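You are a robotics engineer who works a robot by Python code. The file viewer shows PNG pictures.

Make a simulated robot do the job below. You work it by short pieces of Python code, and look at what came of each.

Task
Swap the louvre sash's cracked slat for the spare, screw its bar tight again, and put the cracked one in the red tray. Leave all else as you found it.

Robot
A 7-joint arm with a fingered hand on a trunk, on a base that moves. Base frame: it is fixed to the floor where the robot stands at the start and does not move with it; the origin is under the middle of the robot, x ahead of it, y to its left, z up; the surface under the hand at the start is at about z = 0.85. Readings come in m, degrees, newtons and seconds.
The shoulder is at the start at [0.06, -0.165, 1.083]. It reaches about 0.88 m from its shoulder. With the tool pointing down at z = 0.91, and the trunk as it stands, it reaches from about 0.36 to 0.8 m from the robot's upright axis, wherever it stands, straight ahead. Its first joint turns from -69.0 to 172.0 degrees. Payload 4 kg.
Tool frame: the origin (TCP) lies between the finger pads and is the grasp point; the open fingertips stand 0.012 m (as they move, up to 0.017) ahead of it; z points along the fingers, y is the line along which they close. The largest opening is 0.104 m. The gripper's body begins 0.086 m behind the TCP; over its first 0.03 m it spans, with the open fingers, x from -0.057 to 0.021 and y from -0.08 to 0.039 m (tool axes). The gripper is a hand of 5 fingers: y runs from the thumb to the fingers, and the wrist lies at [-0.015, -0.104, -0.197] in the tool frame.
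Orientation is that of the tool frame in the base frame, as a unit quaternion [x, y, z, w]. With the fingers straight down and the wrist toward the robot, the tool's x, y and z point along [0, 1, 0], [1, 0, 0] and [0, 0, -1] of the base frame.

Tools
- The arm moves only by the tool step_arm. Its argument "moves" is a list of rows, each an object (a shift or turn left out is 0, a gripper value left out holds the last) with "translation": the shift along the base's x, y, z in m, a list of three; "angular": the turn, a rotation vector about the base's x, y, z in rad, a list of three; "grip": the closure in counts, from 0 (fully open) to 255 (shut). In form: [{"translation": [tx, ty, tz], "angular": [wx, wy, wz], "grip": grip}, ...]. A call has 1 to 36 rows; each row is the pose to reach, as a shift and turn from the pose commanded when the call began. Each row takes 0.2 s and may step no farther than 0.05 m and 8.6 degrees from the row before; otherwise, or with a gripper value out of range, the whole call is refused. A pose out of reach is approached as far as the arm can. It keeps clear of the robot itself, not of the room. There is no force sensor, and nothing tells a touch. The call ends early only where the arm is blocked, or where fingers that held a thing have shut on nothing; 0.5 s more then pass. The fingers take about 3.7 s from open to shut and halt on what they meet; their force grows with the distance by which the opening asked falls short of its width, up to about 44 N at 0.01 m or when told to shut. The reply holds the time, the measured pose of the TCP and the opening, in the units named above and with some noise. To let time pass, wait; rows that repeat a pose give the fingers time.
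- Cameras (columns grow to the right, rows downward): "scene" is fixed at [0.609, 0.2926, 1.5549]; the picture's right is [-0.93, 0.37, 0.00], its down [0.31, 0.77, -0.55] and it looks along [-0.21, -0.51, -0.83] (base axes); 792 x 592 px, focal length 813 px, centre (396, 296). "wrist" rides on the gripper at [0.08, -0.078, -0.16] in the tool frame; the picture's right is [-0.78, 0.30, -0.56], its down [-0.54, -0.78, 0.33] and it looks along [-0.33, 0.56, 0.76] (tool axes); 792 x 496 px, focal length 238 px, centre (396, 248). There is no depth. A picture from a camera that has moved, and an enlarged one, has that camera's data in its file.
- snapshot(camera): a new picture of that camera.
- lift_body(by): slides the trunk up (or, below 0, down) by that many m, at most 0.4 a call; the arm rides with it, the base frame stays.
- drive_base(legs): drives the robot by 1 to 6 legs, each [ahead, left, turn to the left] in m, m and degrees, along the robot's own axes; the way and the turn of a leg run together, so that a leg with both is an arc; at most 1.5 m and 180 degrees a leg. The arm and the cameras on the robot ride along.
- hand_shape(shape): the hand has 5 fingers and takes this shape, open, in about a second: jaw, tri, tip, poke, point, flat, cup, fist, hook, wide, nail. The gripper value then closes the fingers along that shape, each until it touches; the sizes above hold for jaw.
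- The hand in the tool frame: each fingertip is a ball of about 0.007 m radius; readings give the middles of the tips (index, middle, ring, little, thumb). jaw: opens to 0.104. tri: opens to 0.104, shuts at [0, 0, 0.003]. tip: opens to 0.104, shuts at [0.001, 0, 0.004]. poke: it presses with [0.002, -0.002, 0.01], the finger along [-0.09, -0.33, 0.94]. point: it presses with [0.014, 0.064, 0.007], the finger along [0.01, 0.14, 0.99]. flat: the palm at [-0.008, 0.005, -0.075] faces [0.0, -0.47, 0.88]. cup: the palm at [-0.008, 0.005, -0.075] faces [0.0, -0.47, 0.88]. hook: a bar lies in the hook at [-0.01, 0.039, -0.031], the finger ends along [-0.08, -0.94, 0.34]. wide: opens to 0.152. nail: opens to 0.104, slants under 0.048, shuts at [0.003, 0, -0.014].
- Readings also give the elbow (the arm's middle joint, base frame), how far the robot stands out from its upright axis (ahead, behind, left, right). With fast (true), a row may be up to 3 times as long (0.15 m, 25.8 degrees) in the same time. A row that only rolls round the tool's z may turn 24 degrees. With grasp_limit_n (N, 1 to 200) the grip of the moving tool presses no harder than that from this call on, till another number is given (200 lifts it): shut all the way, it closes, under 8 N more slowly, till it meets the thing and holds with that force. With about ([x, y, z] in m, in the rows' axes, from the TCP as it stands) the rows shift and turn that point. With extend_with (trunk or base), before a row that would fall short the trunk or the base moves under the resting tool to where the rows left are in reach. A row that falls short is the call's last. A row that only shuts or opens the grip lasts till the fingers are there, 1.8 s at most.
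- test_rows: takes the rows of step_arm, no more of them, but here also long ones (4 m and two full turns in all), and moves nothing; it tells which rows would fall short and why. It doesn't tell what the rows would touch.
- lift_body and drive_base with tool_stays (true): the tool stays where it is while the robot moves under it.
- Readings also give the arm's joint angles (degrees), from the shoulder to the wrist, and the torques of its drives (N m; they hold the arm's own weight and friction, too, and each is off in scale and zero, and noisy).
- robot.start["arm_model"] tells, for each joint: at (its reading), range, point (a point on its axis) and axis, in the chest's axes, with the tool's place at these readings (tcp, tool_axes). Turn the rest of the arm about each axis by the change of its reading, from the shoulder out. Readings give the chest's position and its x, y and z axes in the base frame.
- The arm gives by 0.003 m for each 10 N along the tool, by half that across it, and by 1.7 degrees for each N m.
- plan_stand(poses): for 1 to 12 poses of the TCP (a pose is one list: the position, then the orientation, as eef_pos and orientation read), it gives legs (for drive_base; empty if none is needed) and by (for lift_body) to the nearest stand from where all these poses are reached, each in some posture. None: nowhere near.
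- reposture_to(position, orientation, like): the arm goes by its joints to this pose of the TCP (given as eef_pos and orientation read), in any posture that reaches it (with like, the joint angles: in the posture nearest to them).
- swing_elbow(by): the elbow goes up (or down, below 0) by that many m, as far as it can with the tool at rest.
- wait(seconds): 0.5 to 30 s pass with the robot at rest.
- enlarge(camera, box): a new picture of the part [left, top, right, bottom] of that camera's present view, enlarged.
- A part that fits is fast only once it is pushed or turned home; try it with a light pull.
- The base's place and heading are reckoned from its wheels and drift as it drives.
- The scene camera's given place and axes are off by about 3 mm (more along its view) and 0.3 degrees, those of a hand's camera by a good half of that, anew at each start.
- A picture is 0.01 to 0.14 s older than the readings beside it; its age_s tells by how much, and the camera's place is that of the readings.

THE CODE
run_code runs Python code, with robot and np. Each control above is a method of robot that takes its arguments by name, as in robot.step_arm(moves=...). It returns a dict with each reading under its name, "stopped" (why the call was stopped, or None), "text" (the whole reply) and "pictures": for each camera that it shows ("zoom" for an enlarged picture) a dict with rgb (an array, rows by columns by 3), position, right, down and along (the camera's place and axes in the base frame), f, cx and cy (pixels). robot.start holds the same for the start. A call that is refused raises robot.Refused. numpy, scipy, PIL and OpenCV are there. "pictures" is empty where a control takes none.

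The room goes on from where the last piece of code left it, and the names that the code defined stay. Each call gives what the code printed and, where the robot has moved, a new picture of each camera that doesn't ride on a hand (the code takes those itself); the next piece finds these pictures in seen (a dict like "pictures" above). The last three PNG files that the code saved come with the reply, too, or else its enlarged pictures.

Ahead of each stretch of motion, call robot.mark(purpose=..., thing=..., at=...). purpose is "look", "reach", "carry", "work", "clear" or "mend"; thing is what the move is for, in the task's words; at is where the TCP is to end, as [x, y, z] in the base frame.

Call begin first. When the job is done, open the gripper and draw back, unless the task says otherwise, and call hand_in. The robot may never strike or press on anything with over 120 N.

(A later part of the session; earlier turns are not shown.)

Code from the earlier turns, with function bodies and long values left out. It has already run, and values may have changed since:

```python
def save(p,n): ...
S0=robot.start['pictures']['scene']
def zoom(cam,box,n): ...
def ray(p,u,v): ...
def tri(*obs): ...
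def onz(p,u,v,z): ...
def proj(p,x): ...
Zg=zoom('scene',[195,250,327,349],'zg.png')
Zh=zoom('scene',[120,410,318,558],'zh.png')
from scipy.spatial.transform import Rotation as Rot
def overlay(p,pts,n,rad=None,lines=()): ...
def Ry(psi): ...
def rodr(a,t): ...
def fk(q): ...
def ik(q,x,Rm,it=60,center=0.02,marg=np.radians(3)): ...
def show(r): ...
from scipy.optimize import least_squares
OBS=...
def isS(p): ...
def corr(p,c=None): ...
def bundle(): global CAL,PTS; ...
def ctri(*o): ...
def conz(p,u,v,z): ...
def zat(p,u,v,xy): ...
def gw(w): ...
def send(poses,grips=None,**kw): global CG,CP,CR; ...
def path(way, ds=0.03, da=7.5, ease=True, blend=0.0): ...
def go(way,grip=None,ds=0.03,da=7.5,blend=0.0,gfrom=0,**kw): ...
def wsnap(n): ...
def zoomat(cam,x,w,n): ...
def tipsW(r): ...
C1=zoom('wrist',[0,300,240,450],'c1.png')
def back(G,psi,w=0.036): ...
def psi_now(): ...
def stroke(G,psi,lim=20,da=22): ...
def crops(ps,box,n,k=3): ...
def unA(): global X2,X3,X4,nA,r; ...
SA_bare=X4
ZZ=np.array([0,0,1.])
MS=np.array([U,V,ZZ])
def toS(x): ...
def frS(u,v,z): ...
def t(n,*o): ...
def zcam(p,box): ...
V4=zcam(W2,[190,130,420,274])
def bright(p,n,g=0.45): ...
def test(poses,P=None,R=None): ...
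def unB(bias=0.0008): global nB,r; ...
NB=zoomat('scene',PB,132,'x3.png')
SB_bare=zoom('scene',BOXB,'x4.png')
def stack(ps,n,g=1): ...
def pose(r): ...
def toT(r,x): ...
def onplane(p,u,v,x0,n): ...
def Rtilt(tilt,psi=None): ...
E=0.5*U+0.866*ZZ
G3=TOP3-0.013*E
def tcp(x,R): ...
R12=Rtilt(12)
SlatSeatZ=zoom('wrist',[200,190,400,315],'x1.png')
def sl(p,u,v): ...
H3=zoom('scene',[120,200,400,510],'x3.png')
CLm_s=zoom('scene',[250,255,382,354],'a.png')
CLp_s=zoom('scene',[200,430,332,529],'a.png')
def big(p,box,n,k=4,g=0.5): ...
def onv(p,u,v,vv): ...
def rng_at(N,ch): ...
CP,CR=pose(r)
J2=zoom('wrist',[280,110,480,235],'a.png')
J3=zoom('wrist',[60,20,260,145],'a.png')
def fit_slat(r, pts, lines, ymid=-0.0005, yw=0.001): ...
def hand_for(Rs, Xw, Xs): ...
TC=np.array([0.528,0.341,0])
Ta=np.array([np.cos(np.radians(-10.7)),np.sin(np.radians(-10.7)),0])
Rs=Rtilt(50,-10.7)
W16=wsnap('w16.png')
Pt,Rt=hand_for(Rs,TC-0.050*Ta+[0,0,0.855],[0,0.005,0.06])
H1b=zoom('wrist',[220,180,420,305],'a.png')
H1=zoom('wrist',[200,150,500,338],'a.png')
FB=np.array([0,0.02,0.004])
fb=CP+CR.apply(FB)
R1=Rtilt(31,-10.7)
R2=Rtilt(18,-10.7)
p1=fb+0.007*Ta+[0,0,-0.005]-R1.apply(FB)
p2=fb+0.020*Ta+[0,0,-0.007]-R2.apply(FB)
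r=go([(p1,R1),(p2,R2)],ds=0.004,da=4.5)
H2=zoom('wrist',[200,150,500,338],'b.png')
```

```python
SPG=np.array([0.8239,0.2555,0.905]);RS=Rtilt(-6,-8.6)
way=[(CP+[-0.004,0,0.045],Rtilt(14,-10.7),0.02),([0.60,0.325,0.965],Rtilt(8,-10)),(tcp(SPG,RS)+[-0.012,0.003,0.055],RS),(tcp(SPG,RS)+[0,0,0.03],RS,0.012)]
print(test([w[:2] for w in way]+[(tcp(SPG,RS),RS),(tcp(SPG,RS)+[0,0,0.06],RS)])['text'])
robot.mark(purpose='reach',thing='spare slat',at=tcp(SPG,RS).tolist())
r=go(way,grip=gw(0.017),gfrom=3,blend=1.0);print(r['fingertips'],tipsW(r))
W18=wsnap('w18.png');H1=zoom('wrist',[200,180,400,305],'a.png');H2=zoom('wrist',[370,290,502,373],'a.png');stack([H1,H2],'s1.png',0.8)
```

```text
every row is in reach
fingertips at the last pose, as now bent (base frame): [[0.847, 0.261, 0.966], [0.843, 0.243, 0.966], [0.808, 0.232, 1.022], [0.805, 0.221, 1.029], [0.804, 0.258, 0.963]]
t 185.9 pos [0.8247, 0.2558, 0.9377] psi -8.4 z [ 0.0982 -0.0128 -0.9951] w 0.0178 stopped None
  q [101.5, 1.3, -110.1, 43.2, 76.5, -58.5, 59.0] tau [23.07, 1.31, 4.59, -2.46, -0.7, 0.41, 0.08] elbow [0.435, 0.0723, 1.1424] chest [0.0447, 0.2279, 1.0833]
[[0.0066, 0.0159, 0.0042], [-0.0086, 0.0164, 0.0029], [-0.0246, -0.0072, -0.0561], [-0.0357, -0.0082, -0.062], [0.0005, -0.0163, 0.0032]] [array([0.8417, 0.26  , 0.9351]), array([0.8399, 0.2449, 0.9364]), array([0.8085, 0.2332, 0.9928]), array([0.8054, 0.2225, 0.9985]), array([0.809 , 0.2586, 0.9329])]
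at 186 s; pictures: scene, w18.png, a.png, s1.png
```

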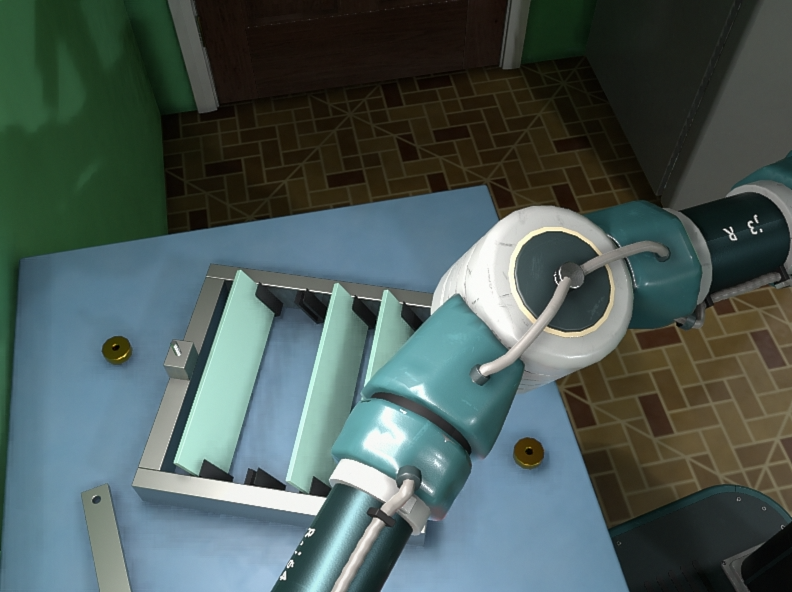

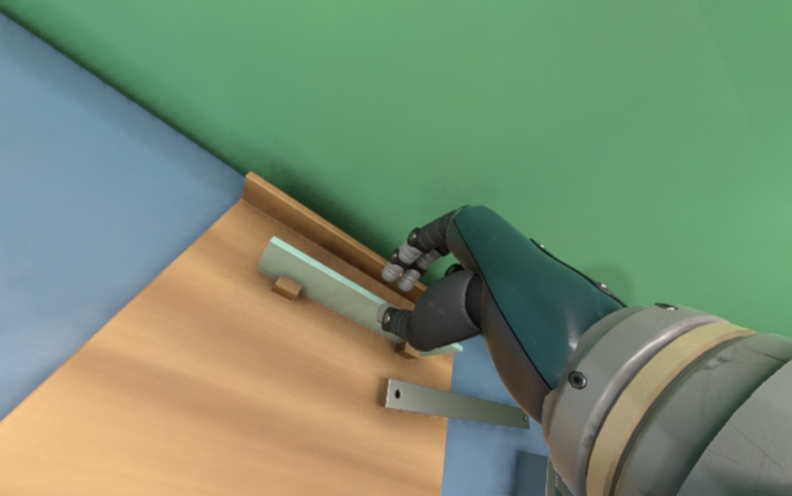

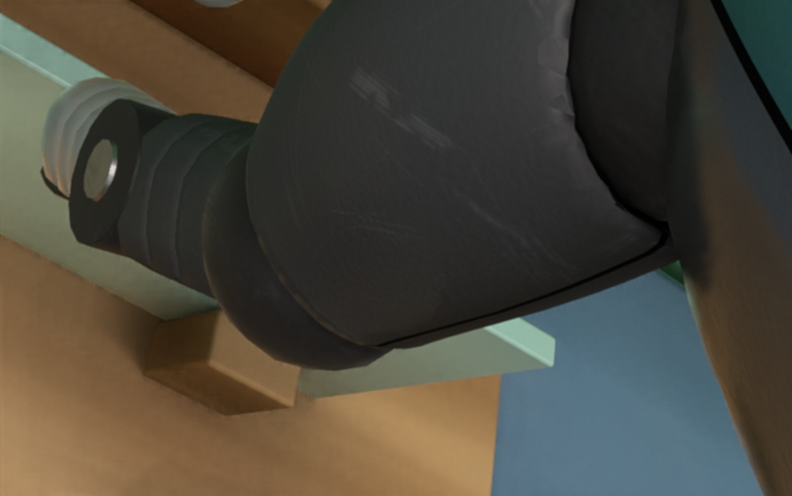

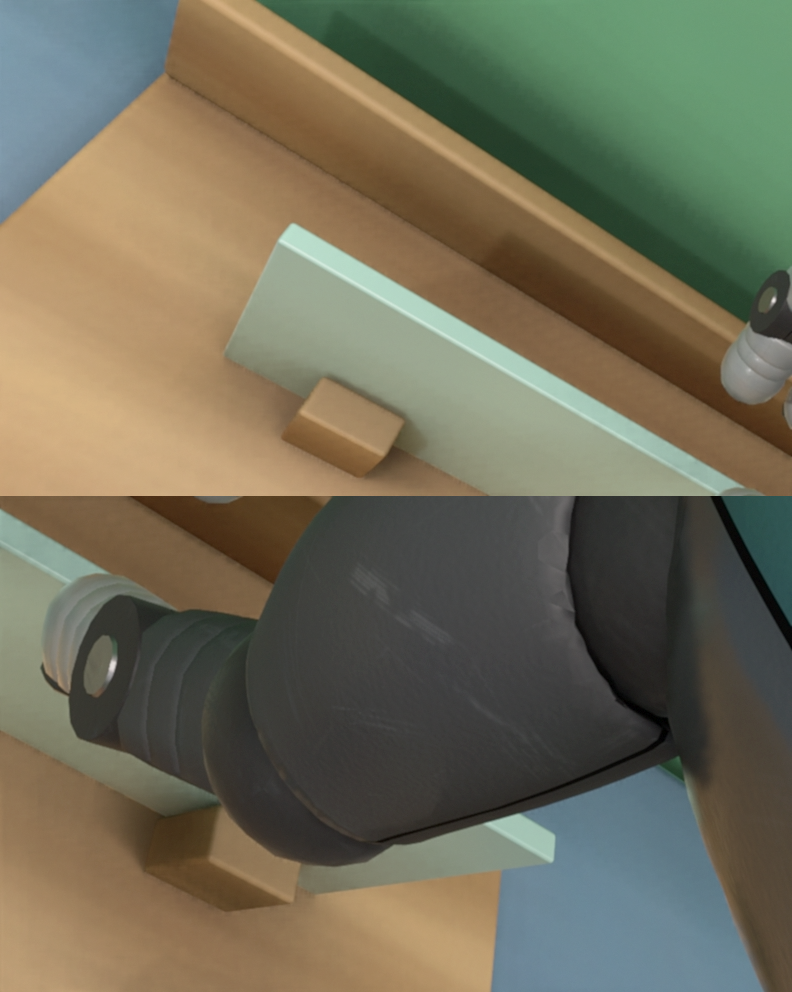

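```python
a=t('sp+',(H1,279,241),(J3,217,184));b=t('sp-',(H2,554,365),(J2,287,152))
a=conz(H1,279,241,0.919);b=conz(H2,554,365,0.919);print(a,b,np.linalg.norm(a-b),conz(H1,225,355,0.859),conz(H2,314,397,0.859))
d=(a-b)/np.linalg.norm(a-b);n=np.cross(d,ZZ);SPG=(a+b)/2+0.0025*n-[0,0,0.0145];hs=np.degrees(np.arctan2(n[1],n[0]));print(SPG,hs)
assert np.linalg.norm(SPG-[0.8239,0.2555,0.905])<0.004
RS=Rtilt(-6,hs)
r=go([(tcp(SPG,RS),RS)],ds=0.009)
r=send([(CP,CR)],[255],grasp_limit_n=18);print(r['fingertips'])
H1=zoom('wrist',[220,180,420,305],'a.png');H2=zoom('wrist',[380,290,512,373],'a.png');stack([H1,H2],'s1.png',0.8)
```

```text
sp+ [0.8333 0.3529 0.9233] S [0.1401 0.4889 0.9233] [0.7411 0.7411]
sp- [0.8034 0.1579 0.9242] S [0.2145 0.3062 0.9242] [0.5497 0.5497]
[0.8347 0.353  0.919 ] [0.8047 0.1522 0.919 ] 0.20301223921591532 [0.8347 0.3526 0.859 ] [0.8044 0.1532 0.859 ]
[0.8222 0.2522 0.9045] -8.502591162219717
t 187.3 pos [0.8239, 0.2506, 0.9066] psi -8.4 z [ 0.0995 -0.0144 -0.9949] w 0.0178 stopped None
  q [99.9, 2.0, -112.7, 45.2, 75.5, -55.9, 62.0] tau [23.51, 1.25, 5.15, -2.85, -0.61, 0.28, 0.03] elbow [0.4385, 0.0666, 1.1345] chest [0.0447, 0.2278, 1.0836]
t 189.1 pos [0.8238, 0.2507, 0.9067] psi -8.4 z [ 0.0982 -0.0128 -0.9951] w 0.0002 stopped None
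  q [99.9, 2.0, -112.7, 45.2, 75.6, -55.9, 62.1] tau [23.35, 1.34, 5.22, -2.89, -0.62, 0.36, 0.02] elbow [0.4385, 0.0666, 1.1345] chest [0.0446, 0.2278, 1.0836]
[[0.0083, 0.0055, 0.0058], [-0.0081, 0.0063, 0.0031], [-0.0255, -0.0071, -0.0613], [-0.0356, -0.0066, -0.0663], [0.0002, -0.0084, 0.0029]]
at 189 s; pictures: scene, a.png, s1.png
```

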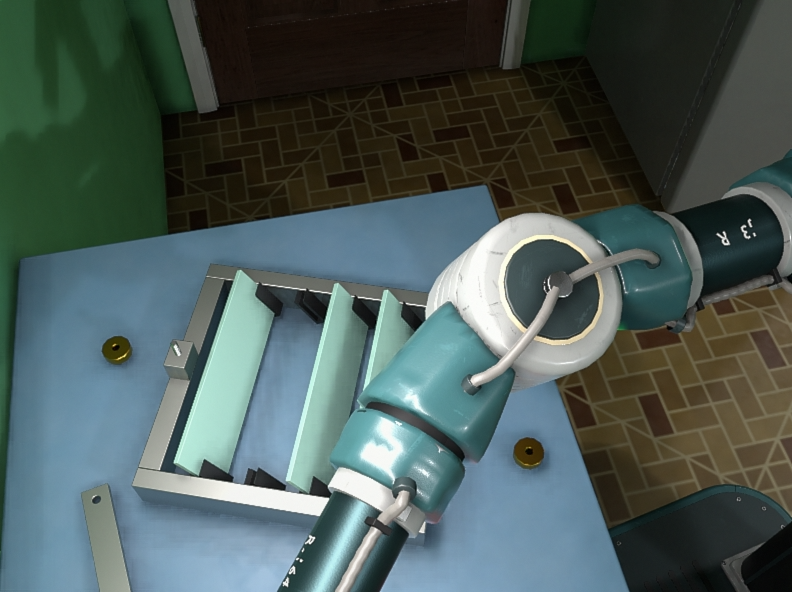

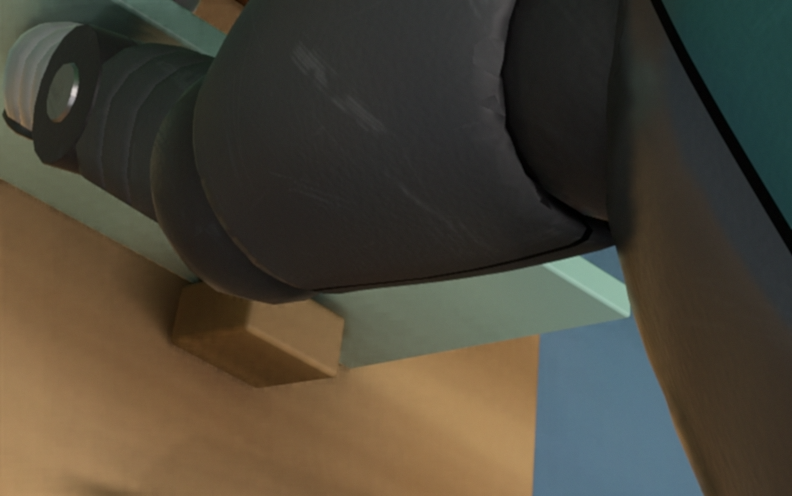

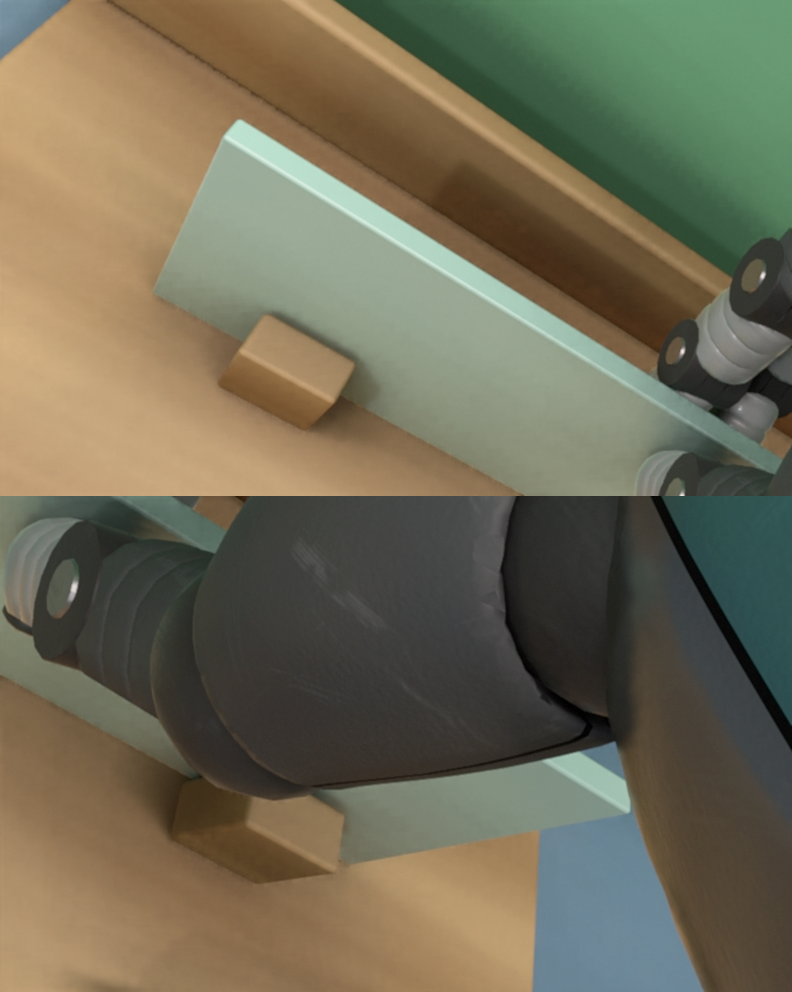

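```python
slP,slR=fit_slat(r,[([0.1,0,0],H1,226,136),([0.1,0,0.06],H1,154,291),([-0.1,0,0],H2,629,317),([-0.1,0,0.06],H2,345,368)],[])
DR=np.array([-0.002,-0.0045,0]);R24=Rtilt(24)
robot.mark(purpose='carry',thing='spare slat',at=(tcp(G3,R12)+DR).tolist())
pre=tcp(G3+0.046*E,R24)+DR
way=[(CP+[0,0,0.028],RS,0.009),(CP+[-0.03,-0.015,0.095],Rtilt(-2,-11),0.02),(pre+[0.005,0.01,0.07],R24),(pre+[0,0,0.03],R24,0.012)]
print(test([w[:2] for w in way])['text'])
r=go(way,ds=0.027,da=5,blend=1.5);print(r['fingertips'])
def views():
    global H1,H2,H3,H4,WW
    WW=wsnap('ww.png');H1=zoom('wrist',[200,180,380,293],'a.png');H2=zoom('wrist',[370,295,502,378],'a.png');stack([H1,H2],'s1.png',0.7)
    H3=zoom('scene',[180,410,312,509],'a.png');H4=zoom('scene',[220,225,352,324],'a.png');stack([H3,H4],'s2.png',0.7);save(WW,'ww.png')
views()
```

```text
slat in hand [ 0.0033 -0.0009 -0.0144] [7.242  0.1716 0.2378] pinch at [-0.0033  0.0026  0.0177] res [ 0.4 -0.1 -0.6  0.  -0.9  0.3  1.2 -0.2  0.1] sd [0.0003 0.0003 0.0004] [0.2608 0.2617 0.1584]
every row is in reach
fingertips at the last pose, as now bent (base frame): [[0.617, -0.084, 0.967], [0.61, -0.098, 0.969], [0.613, -0.12, 1.033], [0.609, -0.131, 1.038], [0.603, -0.085, 0.975]]
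t 194.5 pos [0.6113, -0.0886, 0.9739] psi -30.7 z [-0.3544  0.2076 -0.9118] w 0.0002 stopped None
  q [118.8, 54.8, -113.3, 82.3, 95.1, -85.6, 55.2] tau [16.49, -4.7, 8.09, -2.11, -0.33, 0.17, 0.07] elbow [0.2887, -0.2042, 1.18] chest [0.0451, 0.2248, 1.0832]
[[0.0075, 0.0054, 0.0045], [-0.0081, 0.0063, 0.0031], [-0.0258, -0.0047, -0.0664], [-0.0371, -0.0055, -0.0709], [-0.0013, -0.0084, 0.0032]]
at 194 s; pictures: scene, a.png, s2.png, ww.png
```

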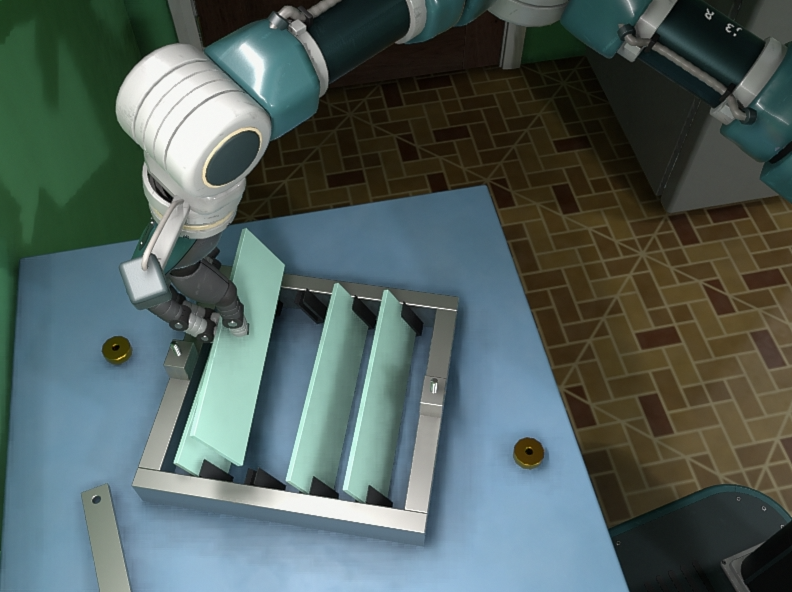

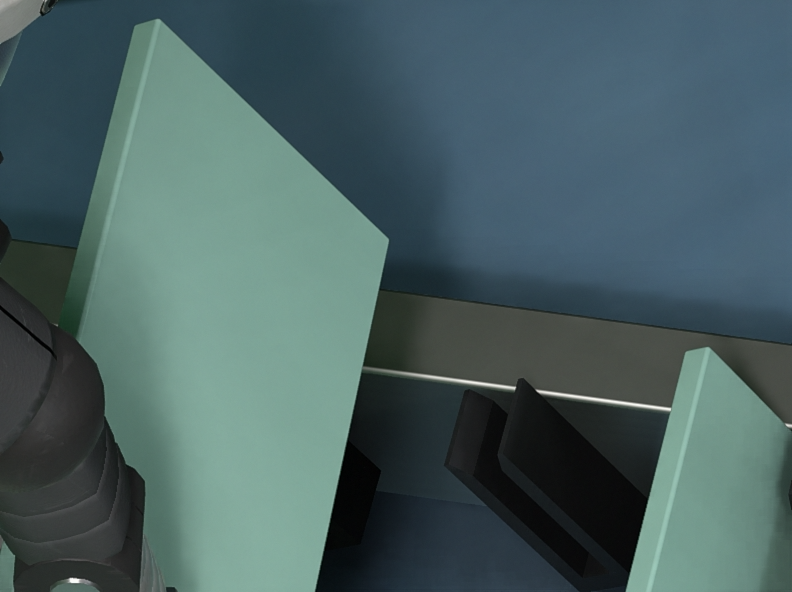

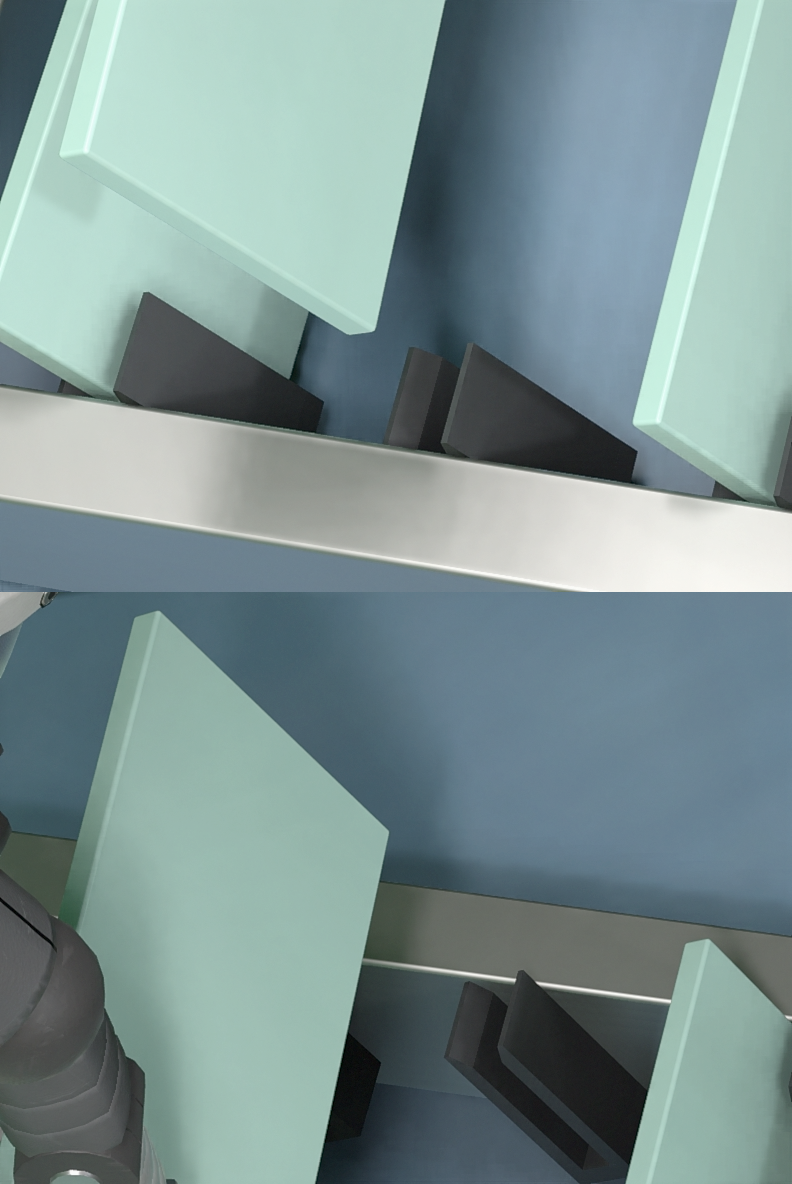

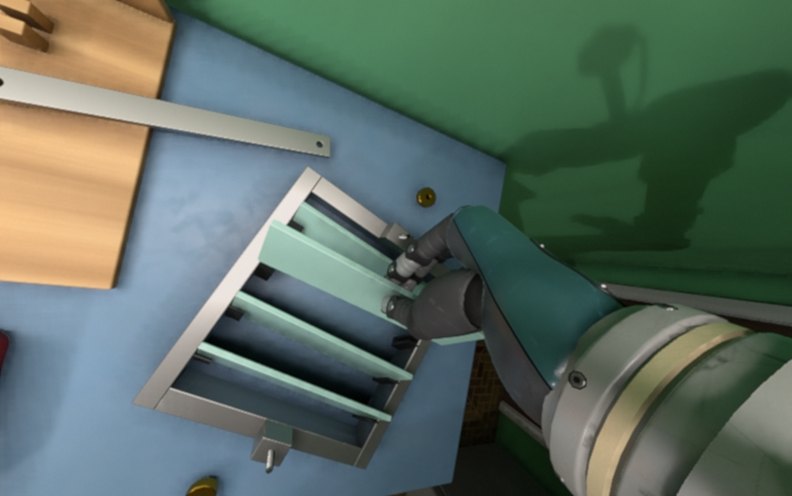

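```python
def zq(cam,box): return robot.enlarge(camera=cam,box=[int(b) for b in box])['pictures']['zoom']
L1=zq('wrist',[280,150,460,263]);L2=zq('wrist',[120,320,390,489])
stack([H1,H2],'s1.png',0.6);stack([L1,L2],'s2.png',0.8)
```

```text
at 194 s; pictures: s1.png, s2.png
```

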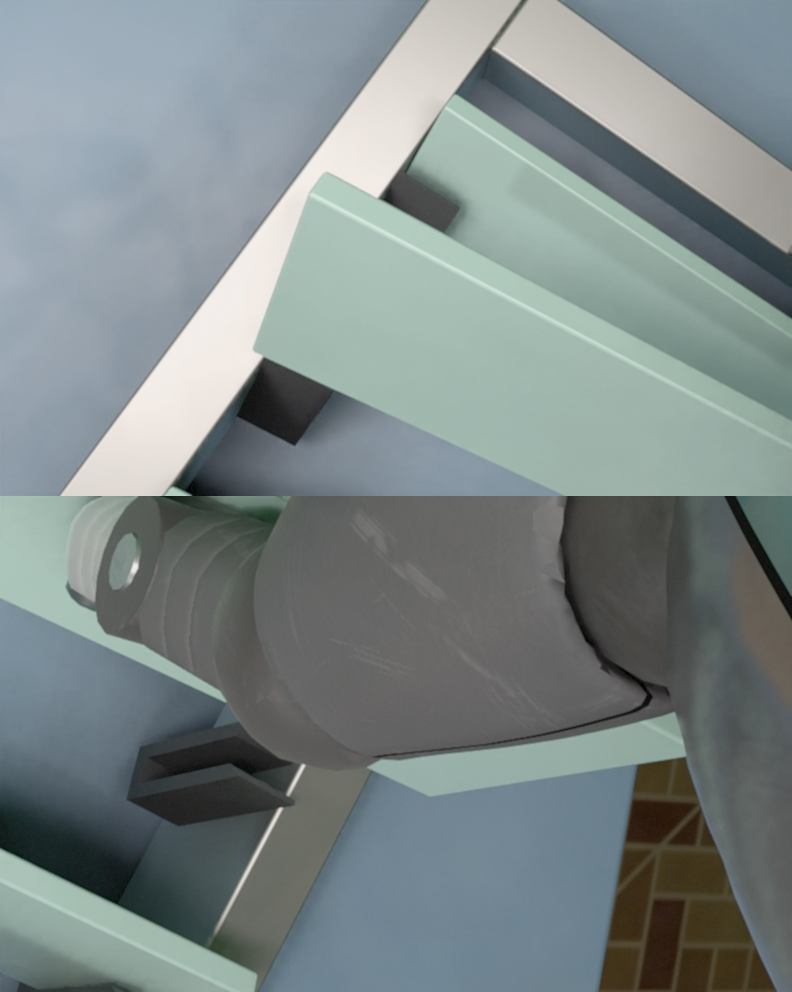

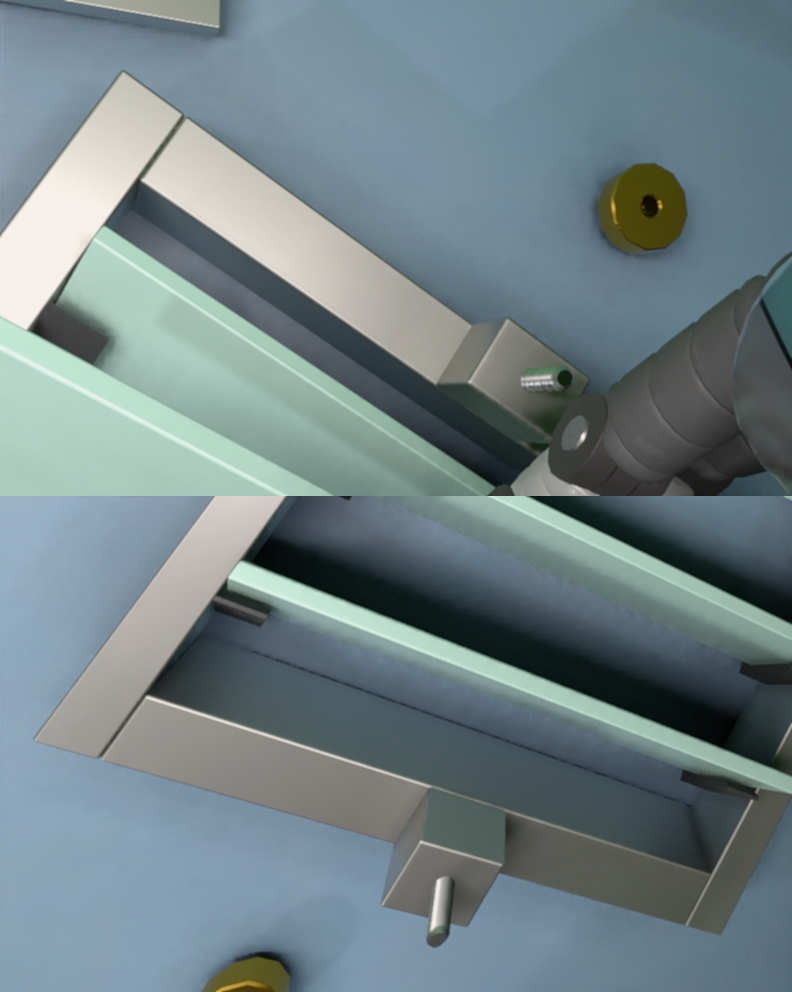

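```python
par0=dict(L=0.2326,a=0.0096,Wv=0.118,zs=0.9358,zn=0.9395,uc=0.1385,zc=0.8955,Wc=0.1017,Wc2=0.0867,ub=0.118,zb=0.8605,ui=0.0093,Wi=0.1008)
def model(m):
    zt=0.8908
    return dict(nutA=(0,0,m['zn']),nutB=(m['L'],0,m['zn']),studA=(0,0,m['zs']),studB=(m['L'],0,m['zs']),
      fr_mn=(-m['a'],-m['Wv'],zt),fr_pn=(-m['a'],m['Wv'],zt),fr_mf=(m['L']+m['a'],-m['Wv'],zt),fr_pf=(m['L']+m['a'],m['Wv'],zt),
      in_pn=(m['ui'],m['Wi'],zt),in_pf=(m['L']-m['ui'],m['Wi'],zt),in_mn=(m['ui'],-m['Wi'],zt),in_mf=(m['L']-m['ui'],-m['Wi'],zt),
      cm_out=(m['uc'],-m['Wc'],m['zc']),cp_out=(m['uc'],m['Wc'],m['zc']),cm_in=(m['uc'],-m['Wc2'],m['zc']),cp_in=(m['uc'],m['Wc2'],m['zc']),
      cm_bot=(m['ub'],-m['Wc2'],m['zb']),cp_bot=(m['ub'],m['Wc2'],m['zb']))
OB2={k:list(v) for k,v in OBS.items() if k in model(par0)}
def add(k,*o): OB2.setdefault(k,[]).extend(o)
add('studB',(SB_bare,261,225),(L1,565,378));add('studA',(SA_bare,386,240),(L2,436,442))
add('fr_pf',(L1,123,70));add('fr_pn',(L2,34,245));add('fr_mn',(L2,723,439));add('in_pn',(L2,150,200));add('in_mn',(L2,711,377));add('in_pf',(L1,142,180),(Zh,158,240));add('in_mf',(Zg,178,178))
add('cm_out',(CLm_s,270+297/4,190+36/4),(H2,293,310),(V4,706,184),(C1,266,226));add('cm_in',(CLm_s,270+216/4,190+340/4),(H2,241,274),(V4,671,185),(C1,351,279))
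add('cp_out',(CLp_s,240+352/4,200+494/4));add('cp_in',(CLp_s,240+458/4,200+93/4),(V4,133,176),(SlatSeatZ,343,247))
add('cm_bot',(H2,127,303),(C1,532,173));add('cp_bot',(CLp_s,240+1110/4,200+530/4),(H1,295,445),(SlatSeatZ,273,353))
def key(p): return tuple(np.round(p['position'],4))
def camS(p,c):
    q=corr(p);M=MS@np.array([q['right'],q['down'],q['along']]).T;M=Rot.from_rotvec(c[3:]).as_matrix()@M
    q=dict(q);q.update(position=toS(q['position'])+c[:3],right=M[:,0],down=M[:,1],along=M[:,2]);return q
cams=sorted({key(o[0]) for v in OB2.values() for o in v});pk=list(par0)
def sigc(k): return np.r_[[.003]*3,[.004]*3] if k[2]>1.5 else (np.r_[.005,.005,.001,.003,.003,.008] if k==key(L1) else np.r_[[.0008]*3,[.003]*3])
def res(x):
    m=dict(zip(pk,x));Mo=model(m);cs=dict(zip(cams,x[len(pk):].reshape(-1,6)));o=[cs[k]/sigc(k) for k in cams]
    for k,v in OB2.items():
        for p,u,w in v:o.append((proj(camS(p,cs[key(p)]),Mo[k])-[u,w])/1.2)
    return np.concatenate(o)
s=least_squares(res,np.r_[list(par0.values()),np.zeros(6*len(cams))],x_scale=0.001,loss='soft_l1')
MP=dict(zip(pk,s.x));MO={k:np.array(v) for k,v in model(MP).items()};CS=dict(zip(cams,s.x[len(pk):].reshape(-1,6)))
print({k:round(v,4) for k,v in MP.items()});print(np.round(s.fun[6*len(cams):],1))
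for k in cams:print(k,CS[k])
cS=CS[key(S0)]
def triS(cw,*o): return tri(*[(camS(p,cS if isS(p) else cw),u,v) for p,u,v in o])
cw=CS[key(L1)]
print(triS(cw,(H1,310,194),(H3,86,154)),triS(cw,(H1,253,349),(H3,375,330)),triS(cw,(H2,431,301),(H4,389,239)))
```

```text
{'L': np.float64(0.2328), 'a': np.float64(0.0096), 'Wv': np.float64(0.1179), 'zs': np.float64(0.9353), 'zn': np.float64(0.9394), 'uc': np.float64(0.1384), 'zc': np.float64(0.8949), 'Wc': np.float64(0.1013), 'Wc2': np.float64(0.0863), 'ub': np.float64(0.1183), 'zb': np.float64(0.8602), 'ui': np.float64(0.0096), 'Wi': np.float64(0.1008)}
[ 0.9  0.1 -0.  -0.4  0.5 -0.1 -0.6 -0.3 -0.3  0.8  0.  -0.4  0.   0.2  0.5  0.1  0.5  0.1 -1.6  0.5 -1.9 -0.5  0.3 -0.2  0.1 -0.4 -0.2  0.7 -0.4
 -0.7 -0.2 -0.4  0.5 -0.2  0.8 -0.9  0.  -0.2 -0.2  0.4 -0.1 -0.3 -0.   0.2 -0.2 -0.1 -0.9 -1.  -0.2  0.3  0.2  0.3 -0.6  0.  -1.6 -0.2  0.1  0.3
  1.7  0.5 -0.3  0.2 -0.   0.5  0.1 -0.5  1.4  2.3  0.  -0.9  0.6 -0.1 -0.2  0.8 -0.6  0.1  0.8 -0.1 -0.9  0.2 -0.   0.5  0.9 -1.8  0.8 -0.3  0.4
 -1.3 -0.1 -0.1 -1.5  3.5  4.9 -1.5  0.3  4.4 -0.4 -0.2 -0.2  0.8 -1.3  0.4  0.2  0.  -0.  -0.9 -0.8 -0.2  0.7 -0.5  0.5  0.8 -0.3 -0. ]
(np.float64(0.3822), np.float64(-0.1677), np.float64(1.179)) [ 0.0004 -0.0002 -0.      0.0004  0.0011 -0.0008]
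(np.float64(0.4177), np.float64(0.1028), np.float64(1.1959)) [ 0.     -0.0001  0.0002  0.0004 -0.0005 -0.0001]
(np.float64(0.5161), np.float64(-0.0957), np.float64(1.0984)) [-0.0012  0.0008 -0.0004  0.0012  0.0017 -0.0003]
(np.float64(0.5208), np.float64(0.0974), np.float64(1.1113)) [-0.0001  0.0011 -0.     -0.0044 -0.0016 -0.0017]
(np.float64(0.597), np.float64(0.0178), np.float64(1.08)) [-0.0002  0.0004  0.      0.0015  0.0006 -0.0001]
(np.float64(0.609), np.float64(0.2926), np.float64(1.5549)) [-0.0002  0.0004  0.0001 -0.0002 -0.0009 -0.0011]
(np.float64(0.6483), np.float64(-0.0183), np.float64(1.152)) [-0.0015  0.0048 -0.0001  0.0016 -0.0017  0.0031]
(array([0.1712, 0.1026, 0.9863]), [0.00015689964546044044, 0.00015689964546039184]) (array([0.1426, 0.1009, 0.9344]), [0.00026060296625280853, 0.0002606029662528578]) (array([ 0.1556, -0.0986,  0.9344]), [8.515238086585443e-07, 8.515238086571511e-07])
at 194 s; pictures: none, as the robot has not moved
```

```python
camr=toS(corr(L1)['position']);CW0=cw.copy()
def S2R(x): # sash model -> reported base frame
    return frS(*(Rot.from_euler('z',CW0[5]).inv().apply(np.array(x)-camr-CW0[:3])+camr))
RMS=Rot.from_matrix(MS.T)*Rot.from_euler('z',-CW0[5])
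eS=np.array([0.5,0,0.866]);nS=np.array([0.866,0,-0.5]);MOUTH=np.array([0.1412,0,0.8933])
def slat_frame(tp,bp,bm):
    x=(bp-bm)/np.linalg.norm(bp-bm);z=bp-tp;z-=x*(z@x);z/=np.linalg.norm(z);y=np.cross(z,x)
    for n_,c in (('+',bp),('-',bm)):print(n_,'n %.1f e %.1f v %.1f'%((c-MOUTH)@nS*1e3,(c-MOUTH)@eS*1e3,c[1]*1e3))
    print('tilt %.1f'%np.degrees(np.arctan2(-z[0],-z[2])),'len',np.linalg.norm(bp-bm),np.linalg.norm(bp-tp))
    return (bp+bm)/2,Rot.from_matrix(np.array([x,y,z]).T)
Rwant=Rot.from_matrix(np.array([[0,1,0],nS,-eS]).T)
def retarget(c,Rc,cw_,Rw):
    dR=RMS*(Rw*Rc.inv())*RMS.inv();Pm,Rm=pose(r)
    P=S2R(cw_)+dR.apply(Pm-S2R(c))
    return CP+(P-Pm),dR*CR
c,Rc=slat_frame(triS(cw,(H1,310,194),(H3,86,154))[0],triS(cw,(H1,253,349),(H3,375,330))[0],triS(cw,(H2,431,301),(H4,389,239))[0])
Pt,Rt=retarget(c,Rc,MOUTH+0.0065*eS,Rwant);print(Pt-CP,np.degrees((Rt*CR.inv()).as_rotvec()))
r=go([(Pt+[0,0,0.012],Rt,0.007),(Pt,Rt,0.005)],da=1.5);print(r['fingertips'])
def views():
    global H1,H2,H3,H4,L1,L2
    H1=zq('wrist',[200,180,380,293]);H2=zq('wrist',[370,295,502,378]);H3=zq('scene',[180,410,312,509]);H4=zq('scene',[220,225,352,324]);L1=zq('wrist',[280,135,460,248]);L2=zq('wrist',[90,320,370,495])
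    stack([H1,H2],'s1.png',0.6);stack([H3,H4],'s2.png',0.7);stack([L1,L2],'s3.png',0.8)
views()
```

```text
+ n -19.4 e 36.3 v 100.9
- n -8.1 e 42.8 v -98.6
tilt 28.9 len 0.19994356306241404 0.05922104977804395
[-0.0049 -0.0004 -0.036 ] [ 0.5023  0.9324 -3.7172]
t 196.3 pos [0.6045, -0.0903, 0.9378] psi -34.7 z [-0.3506  0.2396 -0.9054] w 0.0002 stopped None
  q [115.6, 56.5, -114.0, 84.9, 93.3, -83.2, 60.5] tau [15.99, -4.09, 8.26, -1.7, -0.35, 0.15, 0.05] elbow [0.289, -0.2075, 1.1666] chest [0.045, 0.2248, 1.0832]
[[0.0075, 0.0054, 0.0045], [-0.0101, 0.0057, 0.0031], [-0.0258, -0.0047, -0.0664], [-0.0371, -0.0055, -0.0709], [-0.0009, -0.0091, 0.0031]]
at 196 s; pictures: scene, s1.png, s2.png, s3.png
```

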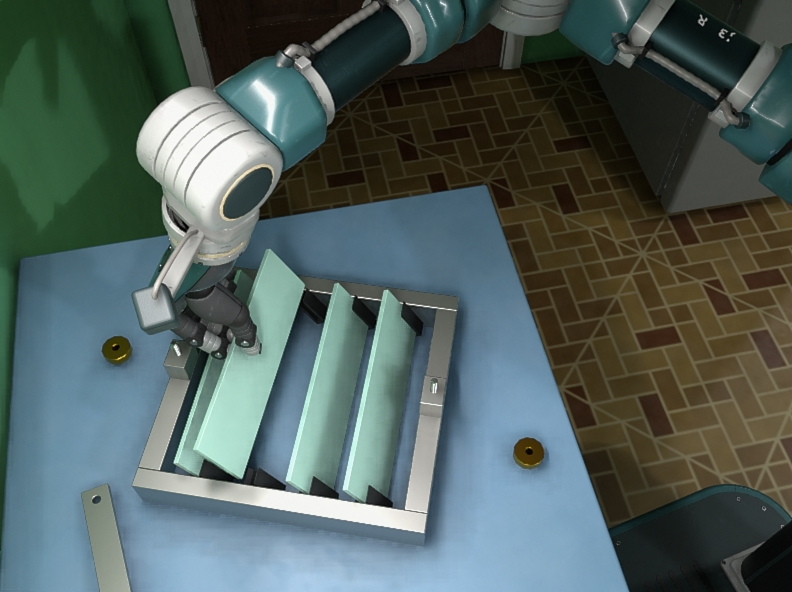

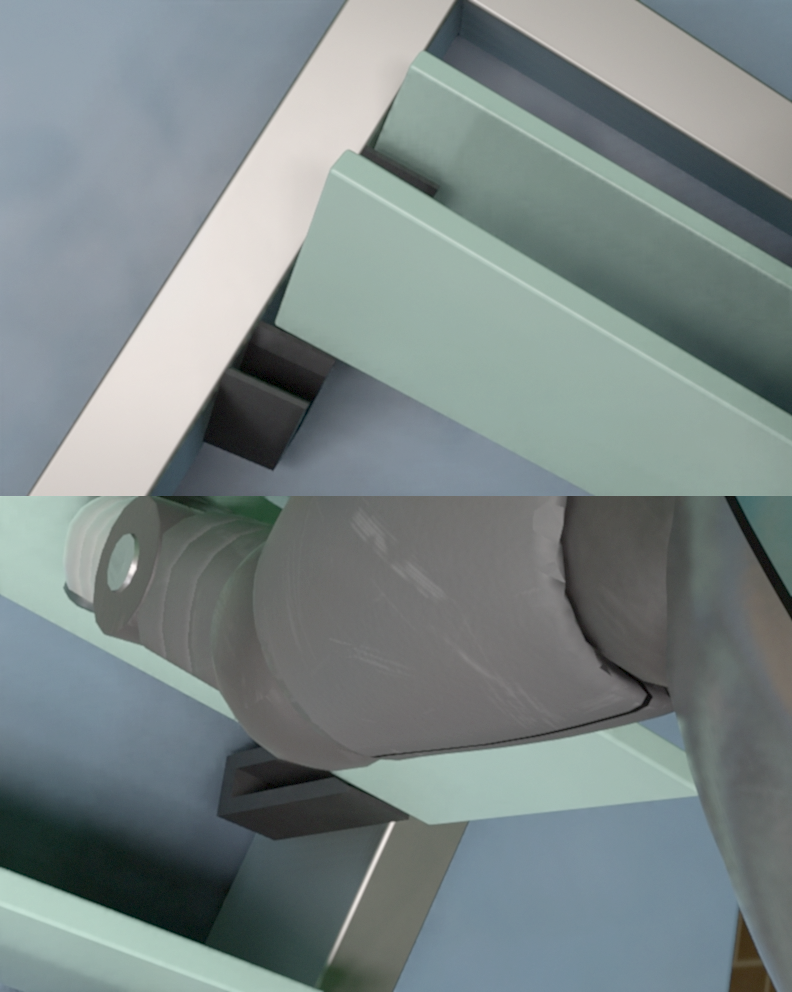

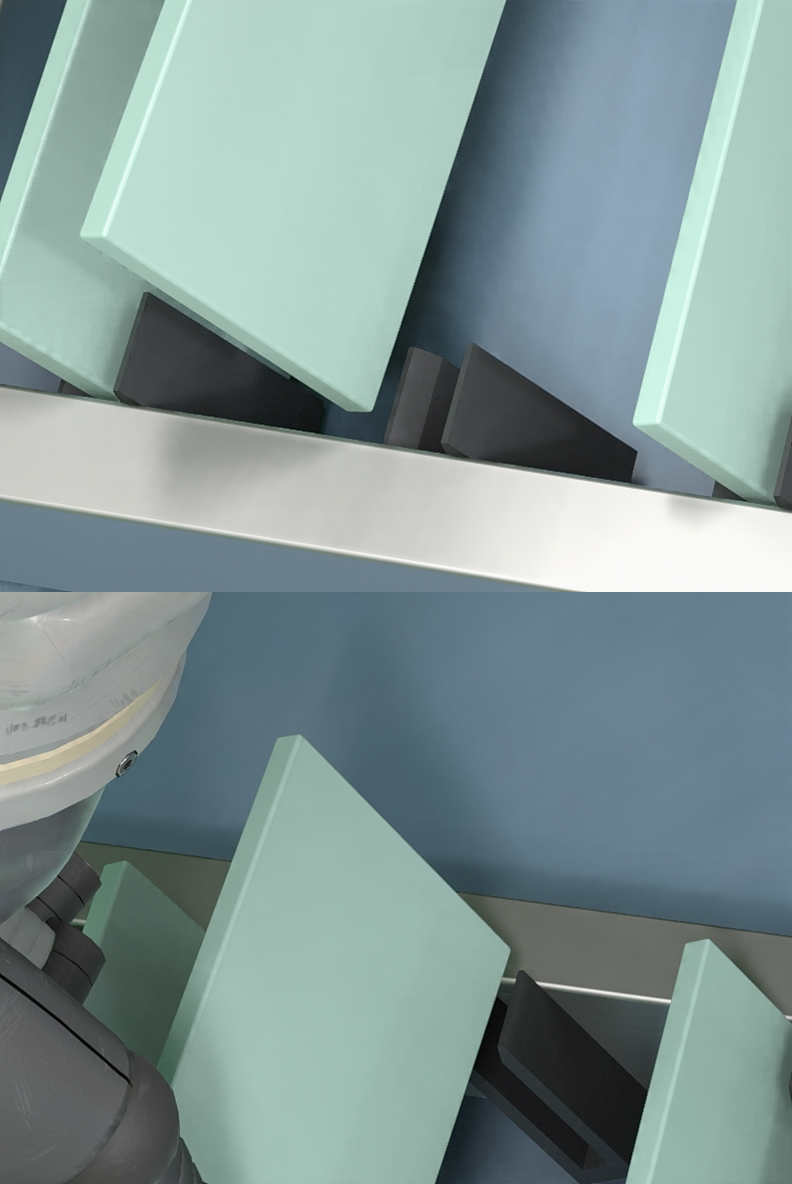

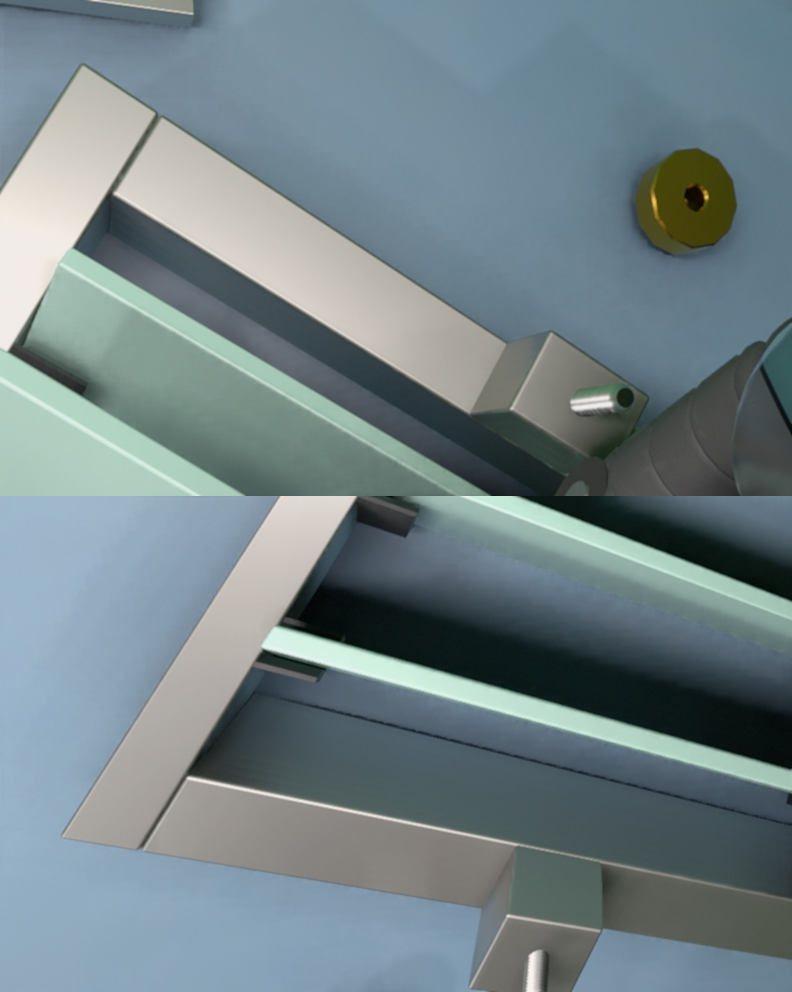

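```python
def pnp(obs):
    p0=obs[0][1];pos=toS(corr(p0)['position'])
    c0=np.r_[CW0[:3]+np.cross([0,0,CW0[5]],pos-camr),0,0,CW0[5]];sg=np.r_[[.0015]*3,[.005]*3]
    def res(c): return np.concatenate([(c-c0)/sg]+[(proj(camS(p,c),MO[k])-[u,v])/1.2 for k,p,u,v in obs])
    s=least_squares(res,c0,x_scale=0.001,loss='soft_l1');print('pnp',s.x,np.round(s.fun[6:],1));return s.x
cw=pnp([('fr_pf',L1,82,64),('in_pf',L1,114,193),('studB',L1,625,397),('fr_pn',L2,61,340),('in_pn',L2,189,279),('cp_in',H1,308,406),('cp_out',H1,229,370),('cp_bot',H1,273,469),('cm_bot',H2,217,319),('cm_out',H2,409,324)])
c,Rc=slat_frame(triS(cw,(H1,331,171),(H3,104,236))[0],triS(cw,(H1,275,324),(H3,373,410))[0],triS(cw,(H2,431,329),(H4,511,357))[0])
print(triS(cw,(H1,275,324),(H3,373,410)),triS(cw,(H2,431,329),(H4,511,357)))
nutB_S=triS(cw,(L1,696,197),(NB,388,302));print(nutB_S)
Pt,Rt=retarget(c,Rc,MOUTH+0.003*eS,Rwant);print(MS@(Pt-CP),np.degrees(MS@(Rt*CR.inv()).as_rotvec()))
```

```text
pnp [-0.0016  0.0043 -0.0001  0.0021 -0.0039  0.0042] [ 1.2 -0.4  0.4  0.4  0.7 -0.6  0.5 -0.6 -0.4  0.3 -1.6  0.5 -2.5  0.3  1.2  0.7 -0.1  0.4 -0.5 -1.4]
+ n 6.3 e 6.2 v 98.4
- n -5.0 e 5.9 v -101.5
tilt 28.6 len 0.20018937485437371 0.05918284681842412
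(array([0.1497, 0.0984, 0.8955]), [4.949067748176492e-05, 4.9490677481785185e-05]) (array([ 0.1398, -0.1015,  0.9009]), [5.174397899432166e-05, 5.17439789943244e-05])
(array([ 0.3154, -0.0218,  0.8657]), [8.59665367757036e-05, 8.596653677571515e-05])
[-0.001   0.0017 -0.003 ] [1.5818 1.3949 2.8165]
at 196 s; pictures: none, as the robot has not moved
```

```python
Pt,Rt=retarget(c,Rc,MOUTH+0.0035*eS,Rwant)
r=go([(Pt,Rt)],da=0.9);print(r['fingertips'])
views()
```

```text
t 197.8 pos [0.6052, -0.0878, 0.9349] psi -30.9 z [-0.3636  0.2536 -0.8964] w 0.0002 stopped None
  q [114.5, 56.9, -113.0, 84.0, 95.0, -82.1, 56.6] tau [16.4, -4.14, 8.47, -1.83, -0.22, 0.13, 0.08] elbow [0.286, -0.2123, 1.1598] chest [0.0451, 0.2248, 1.0832]
[[0.0075, 0.0054, 0.0045], [-0.0101, 0.0057, 0.0031], [-0.0258, -0.0047, -0.0664], [-0.0371, -0.0055, -0.0709], [-0.0009, -0.0091, 0.0031]]
at 198 s; pictures: scene, s1.png, s2.png, s3.png
```

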